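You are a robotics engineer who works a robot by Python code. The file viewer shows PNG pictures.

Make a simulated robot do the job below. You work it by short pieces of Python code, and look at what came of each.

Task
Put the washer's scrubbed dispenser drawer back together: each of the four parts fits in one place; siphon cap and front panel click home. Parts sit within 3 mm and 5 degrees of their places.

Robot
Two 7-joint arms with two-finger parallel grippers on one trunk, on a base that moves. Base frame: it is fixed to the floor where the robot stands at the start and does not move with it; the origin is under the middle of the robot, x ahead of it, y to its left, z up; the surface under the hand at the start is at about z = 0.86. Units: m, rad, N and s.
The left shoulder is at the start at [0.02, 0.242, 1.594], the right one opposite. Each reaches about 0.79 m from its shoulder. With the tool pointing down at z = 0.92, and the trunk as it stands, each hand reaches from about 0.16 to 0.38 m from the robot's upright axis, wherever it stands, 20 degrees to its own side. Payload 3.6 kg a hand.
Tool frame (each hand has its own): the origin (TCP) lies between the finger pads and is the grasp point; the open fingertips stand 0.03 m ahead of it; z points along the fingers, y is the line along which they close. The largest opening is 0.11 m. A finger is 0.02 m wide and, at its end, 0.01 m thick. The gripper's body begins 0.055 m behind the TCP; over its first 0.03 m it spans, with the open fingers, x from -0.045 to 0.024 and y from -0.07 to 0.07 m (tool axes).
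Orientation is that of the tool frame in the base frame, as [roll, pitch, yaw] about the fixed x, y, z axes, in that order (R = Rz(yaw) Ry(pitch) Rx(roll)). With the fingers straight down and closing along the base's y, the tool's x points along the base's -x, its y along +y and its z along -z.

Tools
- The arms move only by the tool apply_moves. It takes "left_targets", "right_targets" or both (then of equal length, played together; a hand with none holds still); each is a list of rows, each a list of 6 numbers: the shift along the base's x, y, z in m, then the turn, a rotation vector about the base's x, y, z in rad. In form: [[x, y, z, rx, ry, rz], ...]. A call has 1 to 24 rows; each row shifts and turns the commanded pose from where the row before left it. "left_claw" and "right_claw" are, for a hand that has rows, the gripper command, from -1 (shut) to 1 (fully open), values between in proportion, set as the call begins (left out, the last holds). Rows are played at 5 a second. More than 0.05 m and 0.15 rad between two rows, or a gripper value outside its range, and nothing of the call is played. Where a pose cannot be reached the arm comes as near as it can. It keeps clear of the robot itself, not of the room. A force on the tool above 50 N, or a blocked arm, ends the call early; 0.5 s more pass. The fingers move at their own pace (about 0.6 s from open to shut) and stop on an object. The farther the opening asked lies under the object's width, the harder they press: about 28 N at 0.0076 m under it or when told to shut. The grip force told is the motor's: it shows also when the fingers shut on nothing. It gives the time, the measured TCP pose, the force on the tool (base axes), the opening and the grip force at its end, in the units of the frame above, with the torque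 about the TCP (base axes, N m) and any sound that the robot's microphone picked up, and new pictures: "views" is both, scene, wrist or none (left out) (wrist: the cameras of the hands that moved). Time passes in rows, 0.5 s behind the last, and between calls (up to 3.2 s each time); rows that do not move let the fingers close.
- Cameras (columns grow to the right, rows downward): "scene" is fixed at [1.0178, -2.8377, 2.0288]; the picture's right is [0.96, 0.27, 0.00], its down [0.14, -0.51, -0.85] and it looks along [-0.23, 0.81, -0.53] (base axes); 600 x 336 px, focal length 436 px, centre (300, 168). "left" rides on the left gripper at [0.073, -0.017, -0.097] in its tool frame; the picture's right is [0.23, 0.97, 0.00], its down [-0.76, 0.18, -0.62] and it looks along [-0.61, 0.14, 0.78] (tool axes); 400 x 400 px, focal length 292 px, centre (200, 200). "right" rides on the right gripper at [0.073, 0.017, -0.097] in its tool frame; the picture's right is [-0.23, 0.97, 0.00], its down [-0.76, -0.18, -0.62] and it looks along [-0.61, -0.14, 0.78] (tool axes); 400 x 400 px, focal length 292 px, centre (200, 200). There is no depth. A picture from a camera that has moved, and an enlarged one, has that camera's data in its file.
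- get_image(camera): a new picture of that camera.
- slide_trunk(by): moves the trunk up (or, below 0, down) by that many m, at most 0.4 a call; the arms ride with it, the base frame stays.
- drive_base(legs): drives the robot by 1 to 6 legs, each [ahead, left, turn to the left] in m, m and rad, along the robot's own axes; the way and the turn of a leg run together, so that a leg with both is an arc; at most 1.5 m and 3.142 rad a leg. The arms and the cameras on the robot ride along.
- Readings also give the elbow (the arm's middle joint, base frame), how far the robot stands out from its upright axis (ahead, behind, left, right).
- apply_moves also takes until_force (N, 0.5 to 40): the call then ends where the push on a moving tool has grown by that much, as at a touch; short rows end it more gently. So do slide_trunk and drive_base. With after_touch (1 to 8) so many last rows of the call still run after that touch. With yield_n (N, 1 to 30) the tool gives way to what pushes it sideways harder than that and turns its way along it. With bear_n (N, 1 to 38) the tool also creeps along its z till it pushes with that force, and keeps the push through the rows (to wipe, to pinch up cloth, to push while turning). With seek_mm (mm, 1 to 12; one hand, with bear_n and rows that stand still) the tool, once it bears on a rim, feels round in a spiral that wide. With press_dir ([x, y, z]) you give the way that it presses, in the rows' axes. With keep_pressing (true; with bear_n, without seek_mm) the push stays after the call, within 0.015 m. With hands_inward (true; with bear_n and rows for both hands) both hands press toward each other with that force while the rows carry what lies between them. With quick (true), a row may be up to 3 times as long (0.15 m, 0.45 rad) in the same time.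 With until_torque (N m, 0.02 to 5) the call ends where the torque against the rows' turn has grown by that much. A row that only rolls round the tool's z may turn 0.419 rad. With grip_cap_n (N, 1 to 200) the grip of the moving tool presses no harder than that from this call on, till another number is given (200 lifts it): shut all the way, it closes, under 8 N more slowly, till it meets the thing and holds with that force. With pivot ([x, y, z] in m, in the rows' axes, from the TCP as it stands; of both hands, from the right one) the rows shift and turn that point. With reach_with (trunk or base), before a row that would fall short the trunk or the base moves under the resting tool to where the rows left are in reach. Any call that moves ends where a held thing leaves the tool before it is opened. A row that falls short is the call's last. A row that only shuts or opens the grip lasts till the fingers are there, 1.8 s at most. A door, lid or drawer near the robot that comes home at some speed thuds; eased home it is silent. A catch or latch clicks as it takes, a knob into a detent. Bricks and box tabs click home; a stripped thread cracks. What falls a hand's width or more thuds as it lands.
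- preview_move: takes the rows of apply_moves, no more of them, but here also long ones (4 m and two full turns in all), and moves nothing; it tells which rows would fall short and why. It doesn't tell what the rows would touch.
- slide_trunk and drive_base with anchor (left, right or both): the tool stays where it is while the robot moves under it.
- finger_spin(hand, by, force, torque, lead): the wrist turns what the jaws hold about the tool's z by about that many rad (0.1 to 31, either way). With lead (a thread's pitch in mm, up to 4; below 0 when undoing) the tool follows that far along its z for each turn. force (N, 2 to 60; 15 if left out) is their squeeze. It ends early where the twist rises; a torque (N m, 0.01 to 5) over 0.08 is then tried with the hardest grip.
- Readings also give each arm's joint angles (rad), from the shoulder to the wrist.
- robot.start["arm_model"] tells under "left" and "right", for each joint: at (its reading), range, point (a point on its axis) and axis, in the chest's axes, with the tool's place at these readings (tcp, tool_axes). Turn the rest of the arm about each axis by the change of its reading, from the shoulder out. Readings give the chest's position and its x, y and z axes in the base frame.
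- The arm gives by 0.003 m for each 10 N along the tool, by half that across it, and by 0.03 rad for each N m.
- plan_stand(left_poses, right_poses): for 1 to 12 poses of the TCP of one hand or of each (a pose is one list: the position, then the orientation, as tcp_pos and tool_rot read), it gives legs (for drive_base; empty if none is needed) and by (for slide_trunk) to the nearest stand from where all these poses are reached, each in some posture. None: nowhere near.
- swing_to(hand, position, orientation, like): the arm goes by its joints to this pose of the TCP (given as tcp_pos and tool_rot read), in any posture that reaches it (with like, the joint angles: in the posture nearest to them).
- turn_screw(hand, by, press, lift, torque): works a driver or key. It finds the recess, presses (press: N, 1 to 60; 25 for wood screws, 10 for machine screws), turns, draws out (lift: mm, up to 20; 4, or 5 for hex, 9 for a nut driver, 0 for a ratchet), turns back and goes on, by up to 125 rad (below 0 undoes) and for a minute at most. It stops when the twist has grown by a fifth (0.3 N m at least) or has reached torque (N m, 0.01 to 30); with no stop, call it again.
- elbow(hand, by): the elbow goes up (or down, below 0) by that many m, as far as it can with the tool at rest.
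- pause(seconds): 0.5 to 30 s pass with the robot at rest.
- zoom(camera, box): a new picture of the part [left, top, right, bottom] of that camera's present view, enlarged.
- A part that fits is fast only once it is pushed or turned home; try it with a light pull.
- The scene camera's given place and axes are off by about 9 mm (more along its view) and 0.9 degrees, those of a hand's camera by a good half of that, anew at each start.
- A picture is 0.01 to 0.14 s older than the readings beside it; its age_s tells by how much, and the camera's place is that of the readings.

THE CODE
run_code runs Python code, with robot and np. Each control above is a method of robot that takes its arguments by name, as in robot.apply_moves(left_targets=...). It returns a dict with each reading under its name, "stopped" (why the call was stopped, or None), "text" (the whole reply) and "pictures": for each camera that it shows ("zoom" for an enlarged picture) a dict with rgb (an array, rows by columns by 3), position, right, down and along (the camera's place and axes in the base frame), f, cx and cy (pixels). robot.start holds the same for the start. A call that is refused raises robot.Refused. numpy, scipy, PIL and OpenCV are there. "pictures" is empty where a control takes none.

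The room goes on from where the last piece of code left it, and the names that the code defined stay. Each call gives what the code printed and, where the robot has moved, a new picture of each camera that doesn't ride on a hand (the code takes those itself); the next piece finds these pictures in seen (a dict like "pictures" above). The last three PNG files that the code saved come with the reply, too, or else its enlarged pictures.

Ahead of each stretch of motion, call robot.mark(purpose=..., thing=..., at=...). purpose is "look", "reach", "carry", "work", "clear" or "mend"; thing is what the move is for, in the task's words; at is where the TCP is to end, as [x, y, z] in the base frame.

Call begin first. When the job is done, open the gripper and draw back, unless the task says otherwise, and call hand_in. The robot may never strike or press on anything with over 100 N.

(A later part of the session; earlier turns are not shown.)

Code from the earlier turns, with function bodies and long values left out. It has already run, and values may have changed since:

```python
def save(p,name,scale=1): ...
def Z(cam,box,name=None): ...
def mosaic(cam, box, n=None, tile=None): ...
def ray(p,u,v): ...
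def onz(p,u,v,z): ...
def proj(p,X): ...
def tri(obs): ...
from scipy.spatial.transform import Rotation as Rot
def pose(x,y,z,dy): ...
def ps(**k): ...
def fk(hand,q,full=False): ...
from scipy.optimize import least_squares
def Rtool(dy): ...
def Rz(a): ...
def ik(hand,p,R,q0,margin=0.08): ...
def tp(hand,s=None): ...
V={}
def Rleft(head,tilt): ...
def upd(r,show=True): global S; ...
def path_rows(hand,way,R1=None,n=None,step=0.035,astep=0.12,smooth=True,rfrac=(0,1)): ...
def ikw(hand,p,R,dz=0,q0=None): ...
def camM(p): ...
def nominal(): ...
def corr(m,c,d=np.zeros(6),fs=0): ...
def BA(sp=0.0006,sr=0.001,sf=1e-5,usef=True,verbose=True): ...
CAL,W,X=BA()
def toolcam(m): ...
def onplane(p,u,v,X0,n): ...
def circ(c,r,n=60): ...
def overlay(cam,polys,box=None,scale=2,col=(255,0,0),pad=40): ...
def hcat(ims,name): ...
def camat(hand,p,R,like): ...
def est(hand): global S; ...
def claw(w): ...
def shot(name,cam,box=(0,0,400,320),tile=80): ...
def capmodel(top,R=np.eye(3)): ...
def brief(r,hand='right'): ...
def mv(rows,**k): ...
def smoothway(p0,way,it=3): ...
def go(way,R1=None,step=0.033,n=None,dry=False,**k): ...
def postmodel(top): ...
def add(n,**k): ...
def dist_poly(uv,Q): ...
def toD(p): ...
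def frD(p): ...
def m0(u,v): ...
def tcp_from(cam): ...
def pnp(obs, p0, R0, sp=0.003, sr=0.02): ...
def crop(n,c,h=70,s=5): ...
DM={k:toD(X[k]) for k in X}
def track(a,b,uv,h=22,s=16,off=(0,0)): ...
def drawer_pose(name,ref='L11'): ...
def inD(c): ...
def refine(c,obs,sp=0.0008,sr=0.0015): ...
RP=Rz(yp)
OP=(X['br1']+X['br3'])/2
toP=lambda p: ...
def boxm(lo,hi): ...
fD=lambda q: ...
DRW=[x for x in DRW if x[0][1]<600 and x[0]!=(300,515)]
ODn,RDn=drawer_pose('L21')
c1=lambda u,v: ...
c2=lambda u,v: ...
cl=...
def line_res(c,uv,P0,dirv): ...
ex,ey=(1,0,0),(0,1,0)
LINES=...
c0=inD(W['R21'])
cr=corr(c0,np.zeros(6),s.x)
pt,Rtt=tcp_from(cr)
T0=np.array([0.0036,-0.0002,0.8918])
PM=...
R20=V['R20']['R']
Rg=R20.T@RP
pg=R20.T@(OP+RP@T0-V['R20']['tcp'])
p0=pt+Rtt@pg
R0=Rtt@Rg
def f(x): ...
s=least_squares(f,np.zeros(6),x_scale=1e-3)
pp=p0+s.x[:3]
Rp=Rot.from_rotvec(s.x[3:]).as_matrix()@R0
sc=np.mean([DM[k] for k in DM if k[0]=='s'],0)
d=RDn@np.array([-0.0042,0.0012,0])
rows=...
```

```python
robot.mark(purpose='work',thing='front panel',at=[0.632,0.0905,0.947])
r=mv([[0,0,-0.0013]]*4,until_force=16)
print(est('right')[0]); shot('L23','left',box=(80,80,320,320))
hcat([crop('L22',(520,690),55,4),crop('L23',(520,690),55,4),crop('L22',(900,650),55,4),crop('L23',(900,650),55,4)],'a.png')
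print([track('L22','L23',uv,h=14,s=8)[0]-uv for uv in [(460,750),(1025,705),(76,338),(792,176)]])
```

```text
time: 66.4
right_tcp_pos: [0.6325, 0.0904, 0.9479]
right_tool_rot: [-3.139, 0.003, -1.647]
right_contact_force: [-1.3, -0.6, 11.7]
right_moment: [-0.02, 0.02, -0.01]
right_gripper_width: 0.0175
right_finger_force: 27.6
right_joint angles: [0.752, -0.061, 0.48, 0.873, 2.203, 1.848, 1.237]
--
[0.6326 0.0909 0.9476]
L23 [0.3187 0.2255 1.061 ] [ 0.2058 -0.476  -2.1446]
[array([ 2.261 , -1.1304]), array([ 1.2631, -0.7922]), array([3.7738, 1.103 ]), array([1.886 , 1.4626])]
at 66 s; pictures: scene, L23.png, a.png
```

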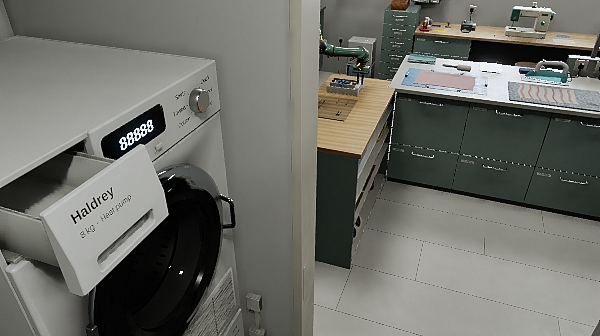

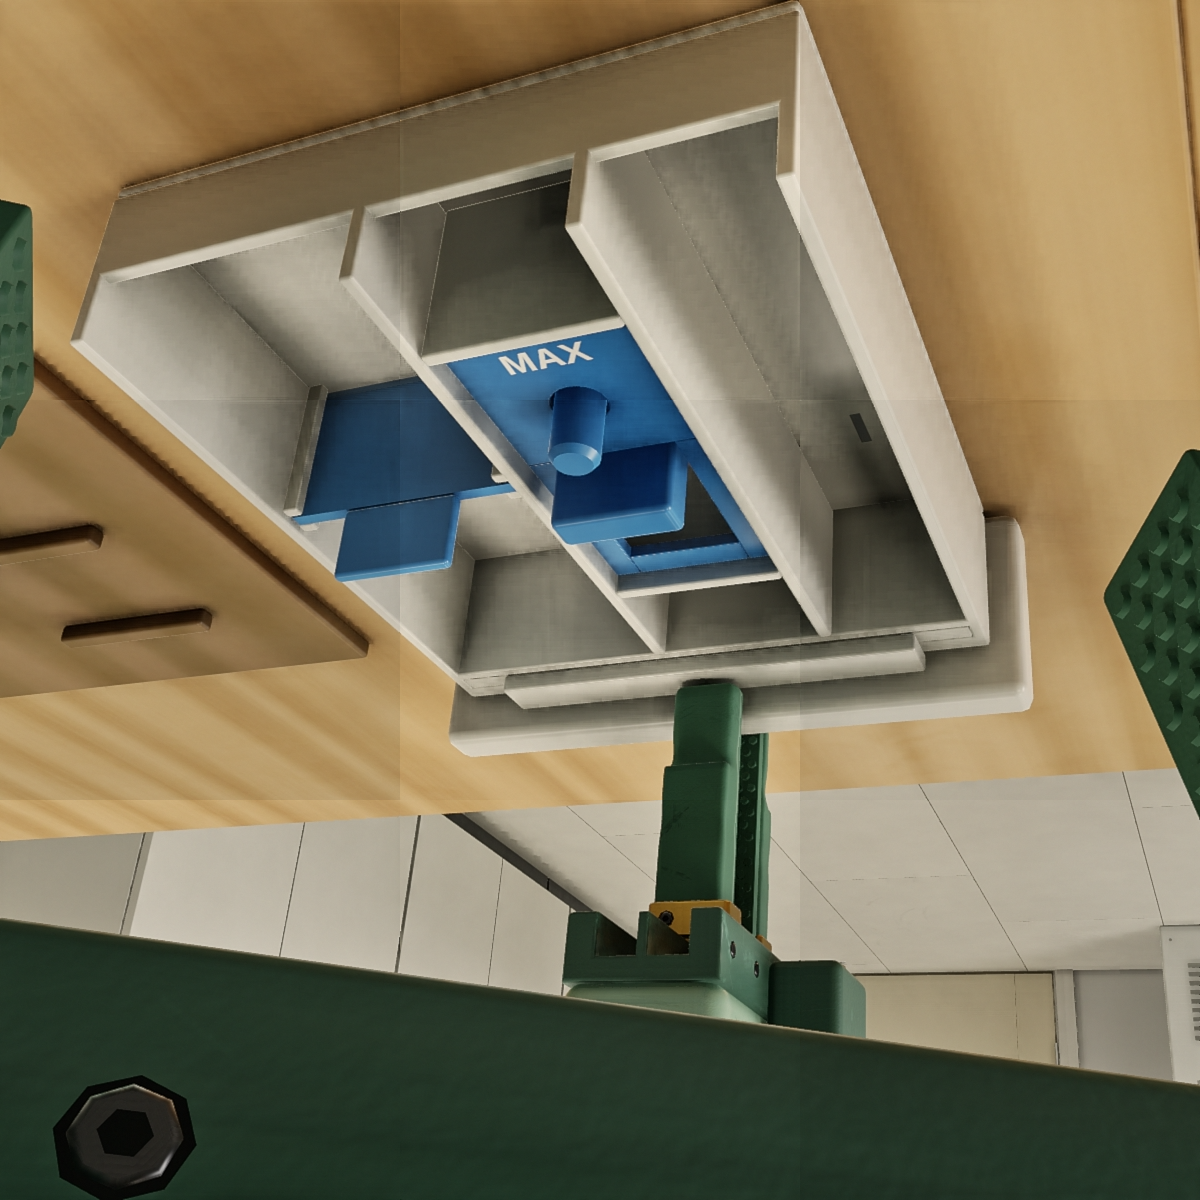

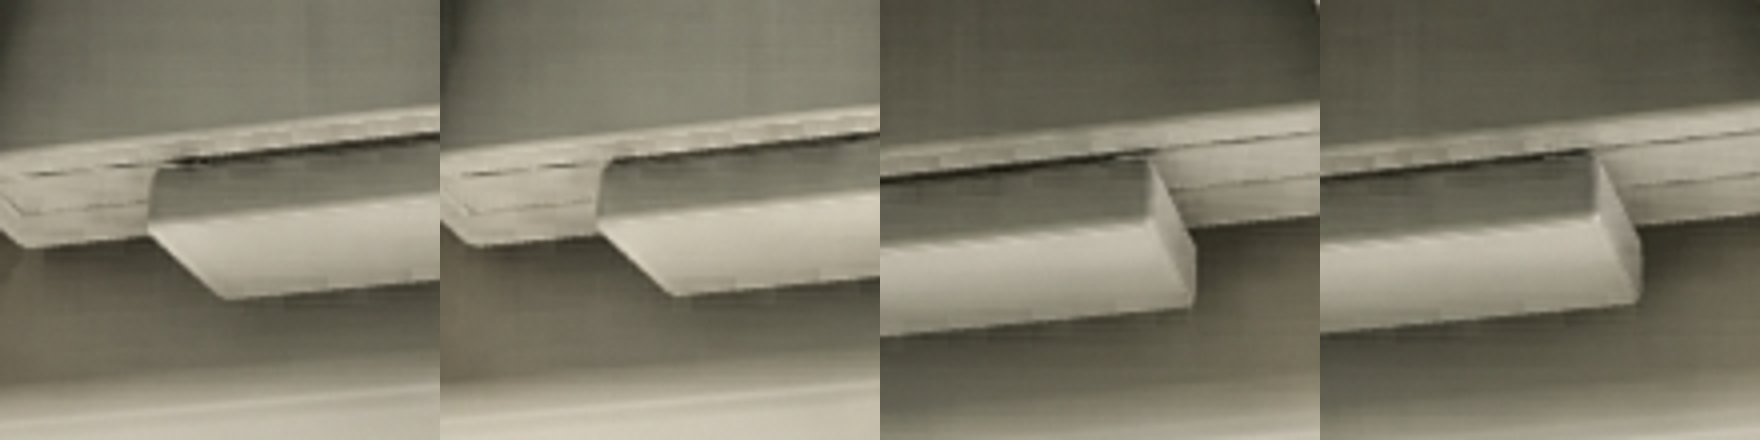

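```python
robot.mark(purpose='work',thing='front panel',at=[0.632,0.0905,0.9485])
r=mv([[0,0,0.004],[0,0,0.003],[0,0,0.0015],[0,0,0],[0,0,0],[0,0,0]])
print(est('right')[0]); shot('L24','left',box=(80,80,320,240))
hcat([crop('L22',(520,690),55,4),crop('L24',(520,690),55,4),crop('L22',(900,650),55,4),crop('L24',(900,650),55,4)],'a.png')
print([track('L22','L24',uv,h=12,s=10)[0]-uv for uv in [(460,750),(1025,705),(660,645),(825,625),(76,338),(792,176),(205,618)]])
```

```text
time: 67.6
right_tcp_pos: [0.6324, 0.0905, 0.9491]
right_tool_rot: [-3.139, 0.002, -1.646]
right_contact_force: [-0.1, 0.6, -4.2]
right_mean force: [-0.16, 0.08, -4.46]
right_moment: [0.01, -0.3, 0.05]
right_gripper_width: 0.0175
right_finger_force: 27.8
right_joint angles: [0.745, -0.066, 0.478, 0.895, 2.196, 1.862, 1.227]
--
[0.6327 0.0913 0.9486]
L24 [0.32   0.2257 1.0605] [ 0.2023 -0.4745 -2.1452]
[array([0.2372, 2.879 ]), array([0.0184, 3.615 ]), array([0.0724, 3.2159]), array([-0.1962,  3.4894]), array([0.0431, 1.6136]), array([-1.6678,  1.6772]), array([-0.9555, -0.0955])]
at 68 s; pictures: scene, L24.png, a.png
```

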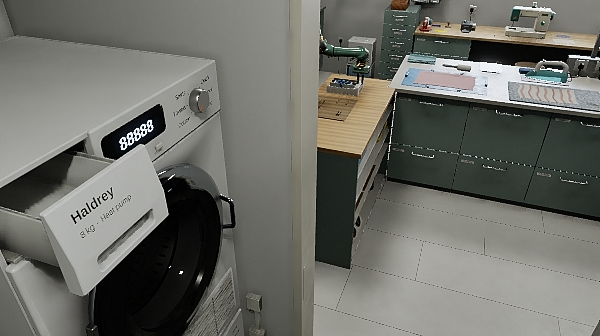

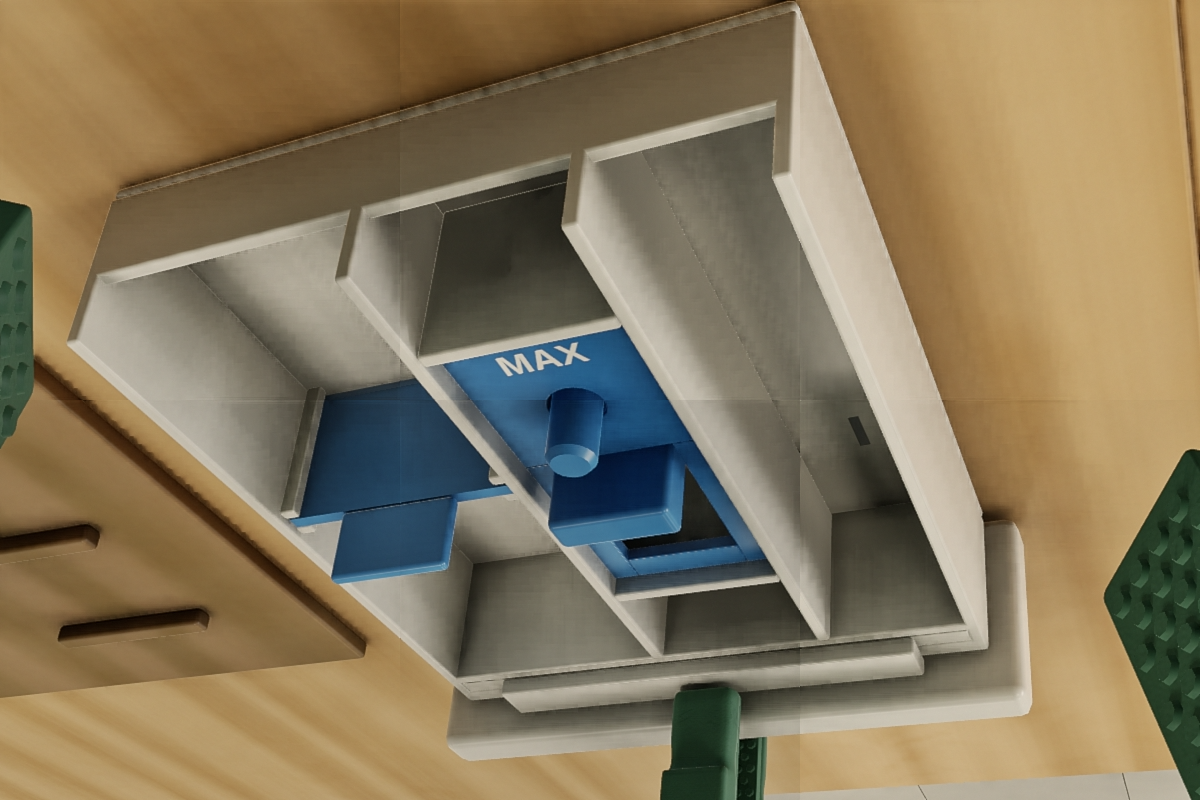

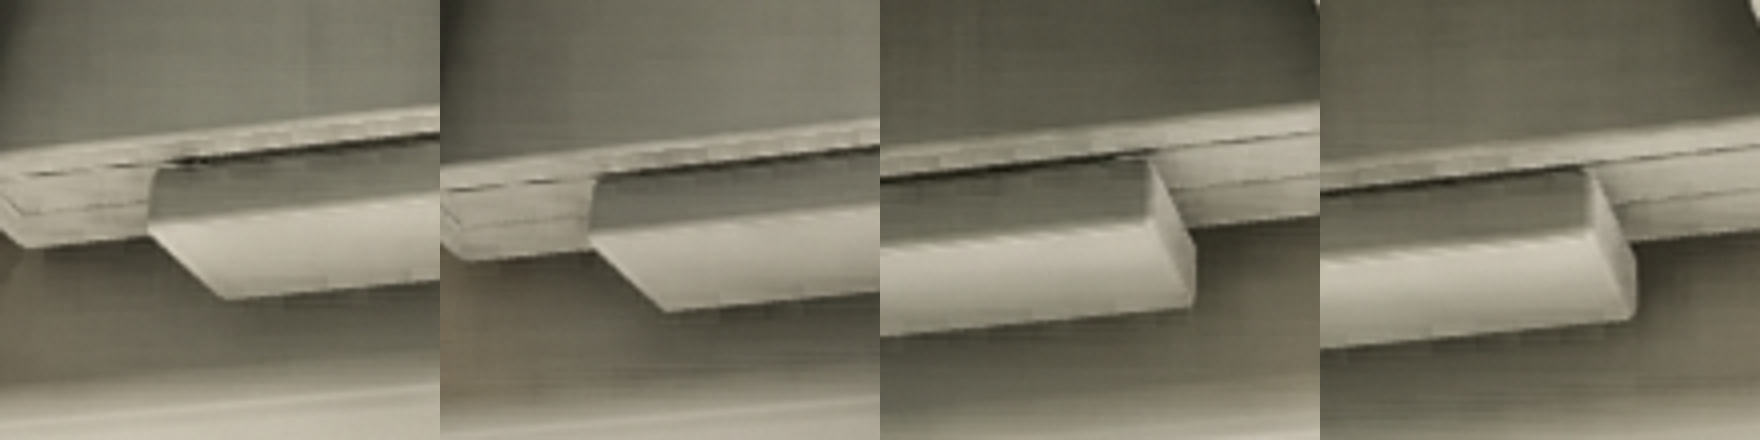

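```python
robot.mark(purpose='clear',thing='front panel',at=[0.55,0.0,1.05])
r=mv([[0,0,-0.0028]])
r=mv([[0,0,0]],right_claw=claw(0.045))
p,_=est('right')
if r['right_gripper_width']>0.03:
    r=go([(p[0],p[1],1.0),(0.55,0.0,1.05)],step=0.04,right_claw=1.0)
    shot('R25','right',box=(0,0,400,320)); shot('L25','left',box=(80,80,320,240))
    z=Z('scene',[300,70,400,126]); save(z,'S25.png',2)
```

```text
time: 68.7
right_tcp_pos: [0.6306, 0.089, 0.9475]
right_tool_rot: [3.141, 0.002, -1.647]
right_contact_force: [0.9, 0.2, 0.8]
right_moment: [0.1, -0.03, 0.0]
right_gripper_width: 0.0175
right_finger_force: 27.6
right_joint angles: [0.745, -0.065, 0.48, 0.89, 2.196, 1.862, 1.227]
--
time: 69.5
right_tcp_pos: [0.6314, 0.0906, 0.9474]
right_tool_rot: [3.139, 0.002, -1.647]
right_contact_force: [-0.1, -0.9, 0.0]
right_mean force: [0.67, -0.15, 0.53]
right_moment: [0.0, 0.01, 0.0]
right_gripper_width: 0.0453
right_finger_force: 0.1
right_joint angles: [0.744, -0.066, 0.48, 0.894, 2.196, 1.864, 1.227]
--
6 rows; every row is in reach
time: 71.2
right_tcp_pos: [0.5498, -0.0001, 1.0515]
right_tool_rot: [-3.139, 0.005, -1.647]
right_contact_force: [0.0, 0.9, 0.6]
right_moment: [-0.03, -0.02, -0.01]
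right_gripper_width: 0.11
right_finger_force: 0.0
right_joint angles: [0.513, -0.178, 0.562, 1.756, 1.421, 2.845, 0.197]
--
R25 [0.5499 0.0005 1.0516] [ 0.0052 -0.0028  0.0064]
L25 [0.3198 0.2256 1.0604] [ 0.2024 -0.4745 -2.1453]
at 71 s; pictures: scene, R25.png, L25.png, S25.png
```

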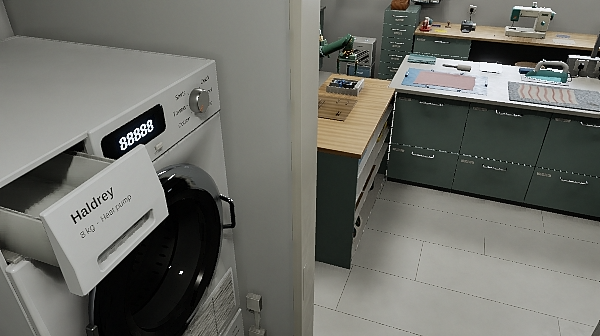

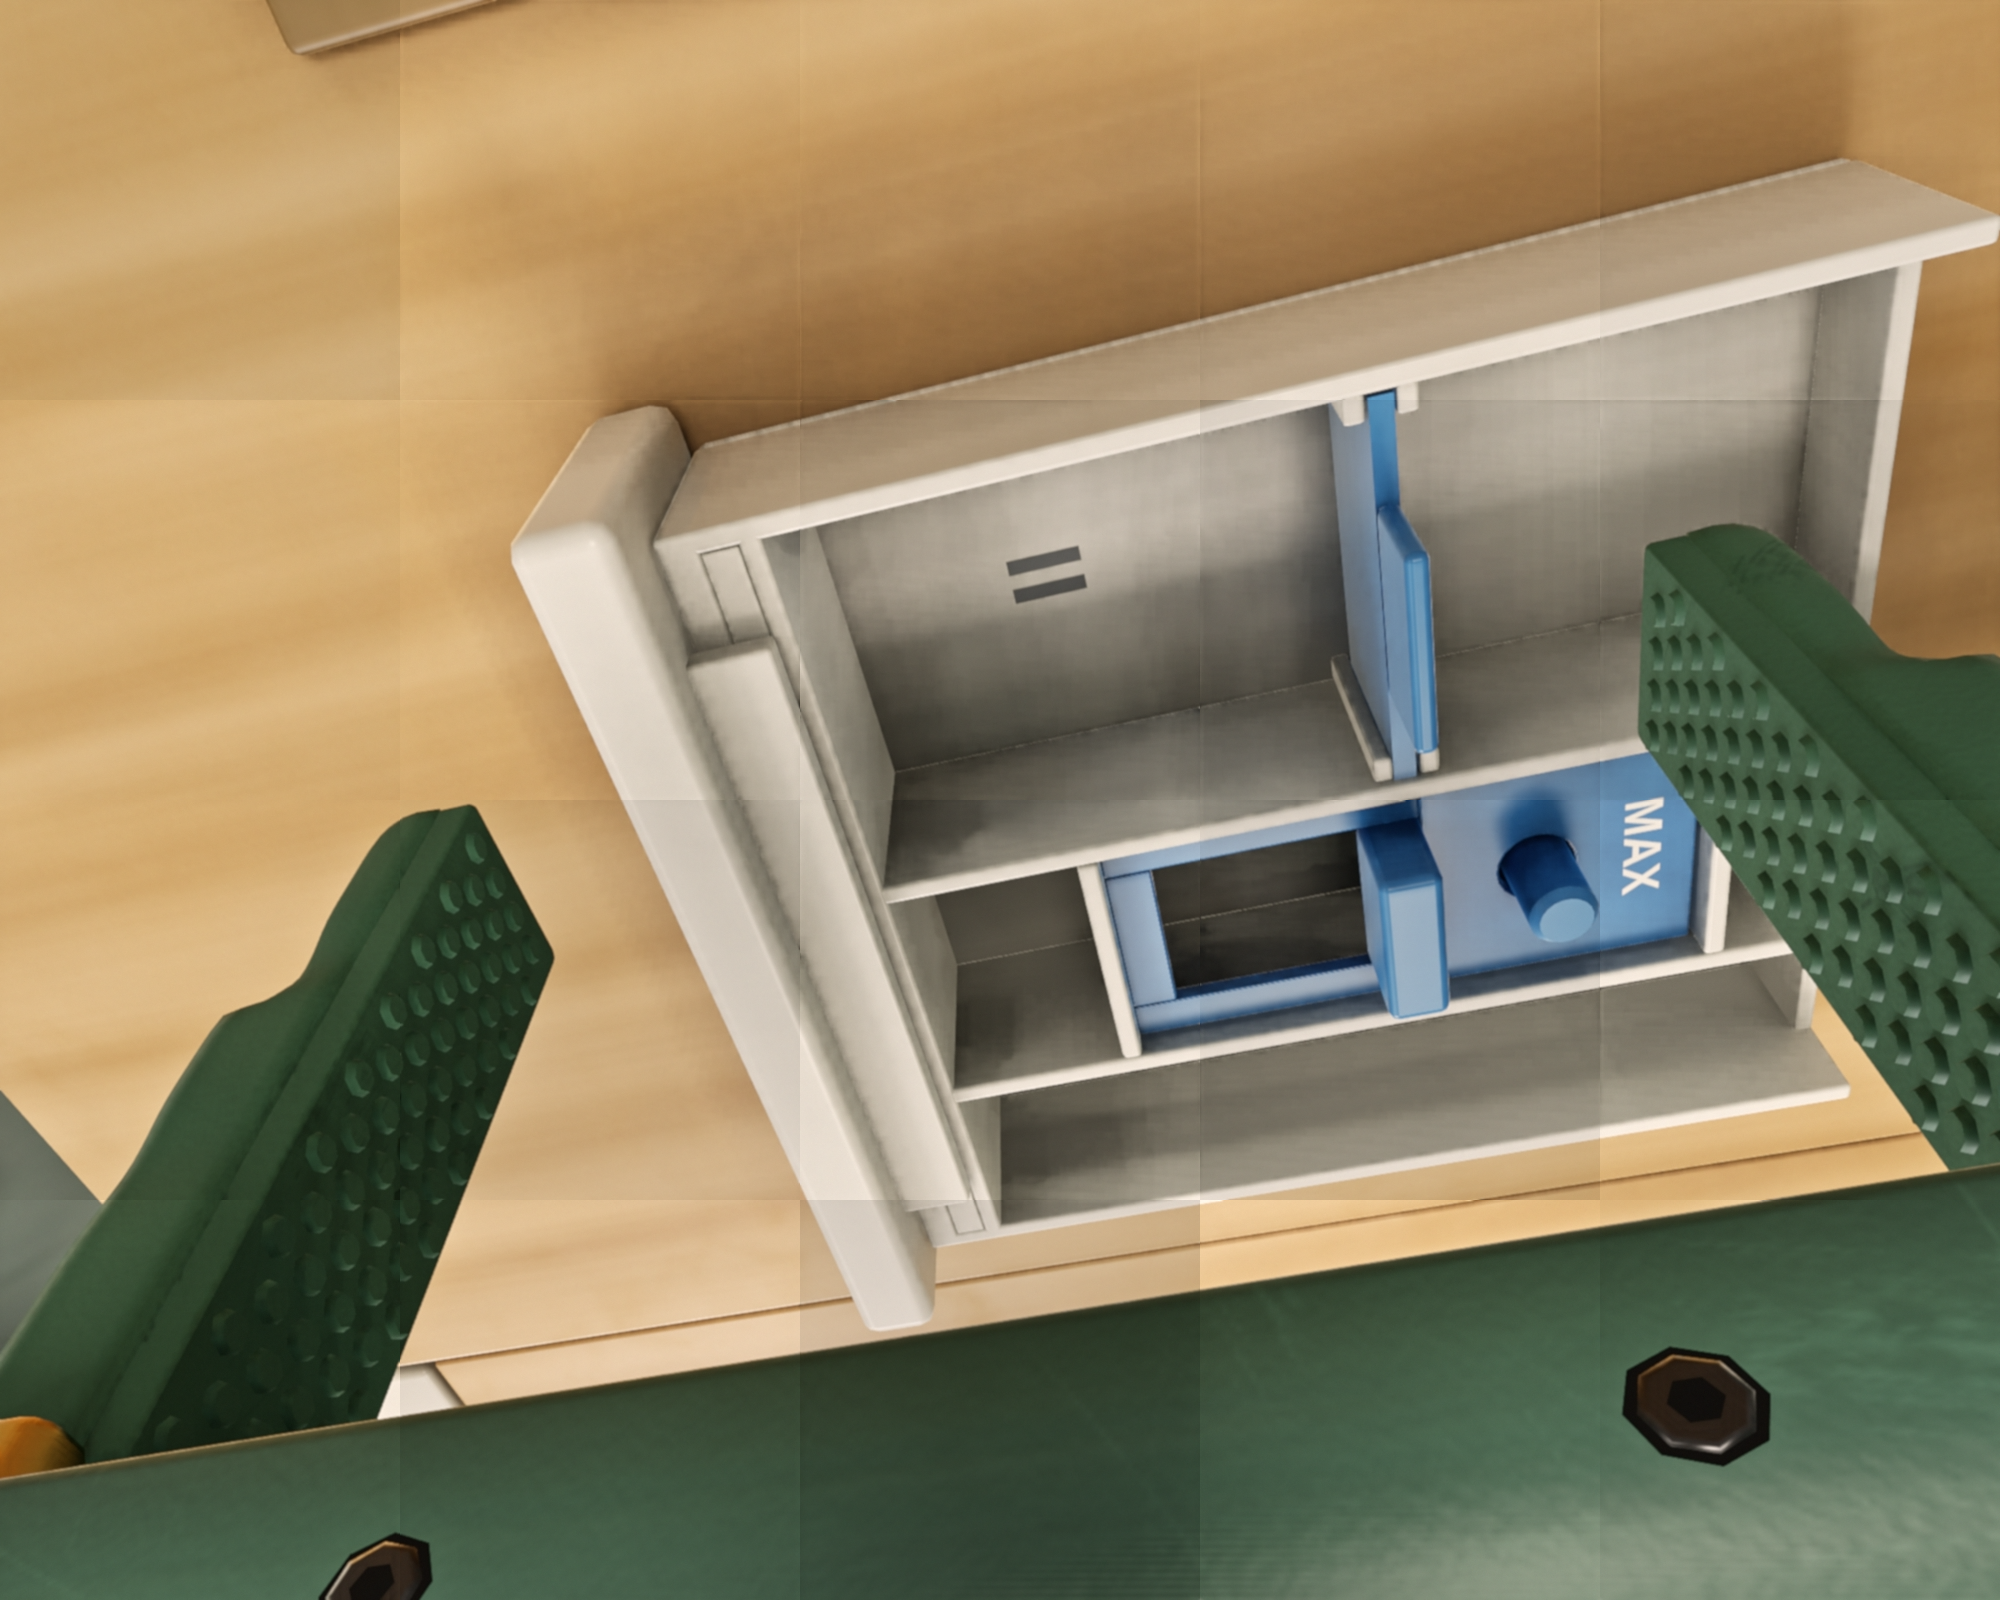

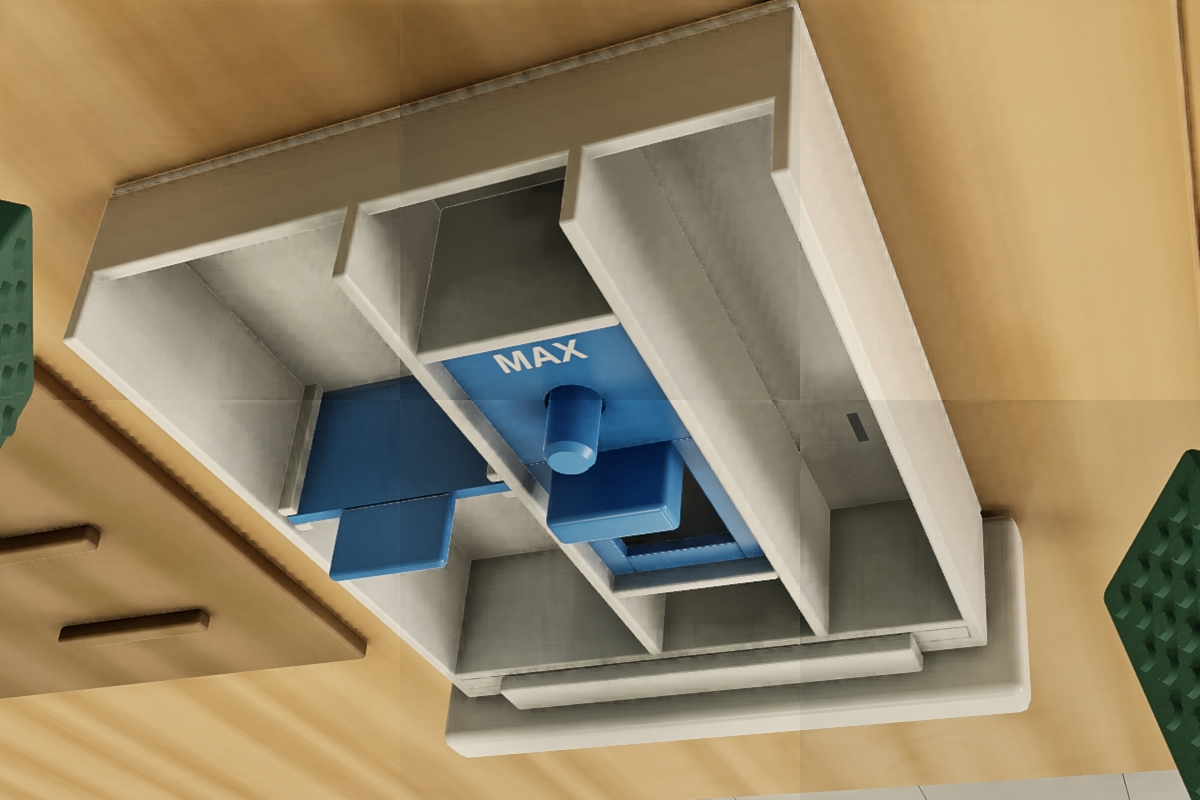

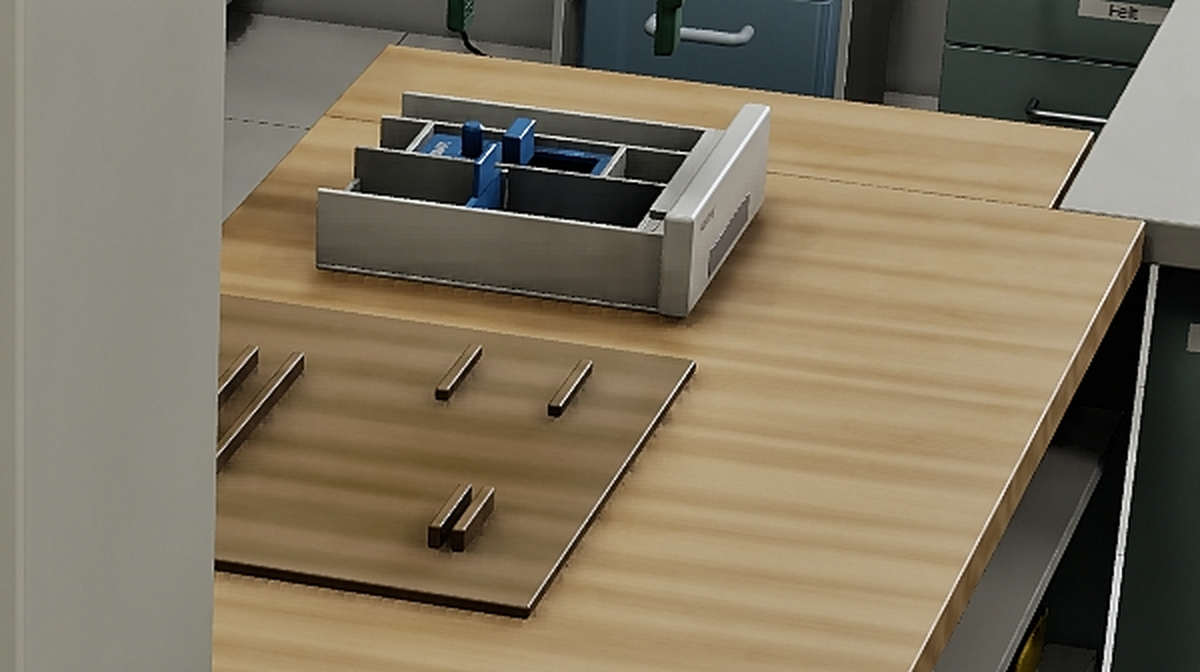

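```python
ODn,RDn=drawer_pose('L25'); cl=inD(W['L25'])
cr=refine(inD(W['R25']),{'IIa':(1043.5,561.5),'IIb':(1050,589),'f4':(896,771),'f12':(957,965),'dr1':(654,546)})
for nm,a,b,want in [('cap top',(1566,920),(571,462),(0,0,0.922)),('insert corner',(1143,1035),(767,556),(0.085,0.025,0.903)),('insert seam',(1136,1008),(749,558),None),('flap top corner',(1393,393),(286,516),(0.0236,-0.1008,0.909)),('bridge -y',(776,645),(500,692),(0.131,-0.085,0.9145)),('bridge +y',(969,1199),(913,649),(0.131,0.0545,0.9145))]:
    P_,e=tri([(cr,*a),(cl,*b)]); print(nm,P_,None if want is None else ((P_-want)*1000).round(1),e)
```

```text
drawer shift [-0.0012 -0.0016  0.006 ] n 3 7 rms 0.3578786440282809
cam [-0.0012 -0.0009 -0.0004  0.0006  0.0001  0.0004] res [-0.9 -0.3 -1.2 -0.3 -0.9  1.6  4.5  1.2  1.9 -2.1]
cap top [0.0005 0.0003 0.922 ] [ 0.5  0.3 -0. ] [array([-1.2,  1.9]), array([-1.4, -0.9])]
insert corner [0.0841 0.0234 0.9052] [-0.9 -1.6  2.2] [array([ 0.2, -0.5]), array([0.3, 0.3])]
insert seam [0.0847 0.0172 0.9042] None [array([-1. ,  2.3]), array([-1.4, -1.3])]
flap top corner [ 0.0232 -0.1003  0.9082] [-0.4  0.5 -0.8] [array([ 0.4, -0.6]), array([0.3, 0.1])]
bridge -y [ 0.1297 -0.0849  0.9163] [-1.3  0.1  1.8] [array([-2.2,  5. ]), array([-2.2, -1.6])]
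bridge +y [0.1308 0.0545 0.9154] [-0.2 -0.   0.9] [array([-0.7,  2. ]), array([-1.1, -1.2])]
at 71 s; pictures: none, as the robot has not moved
```

Request:
hand_in()

```text
Handed in.
```

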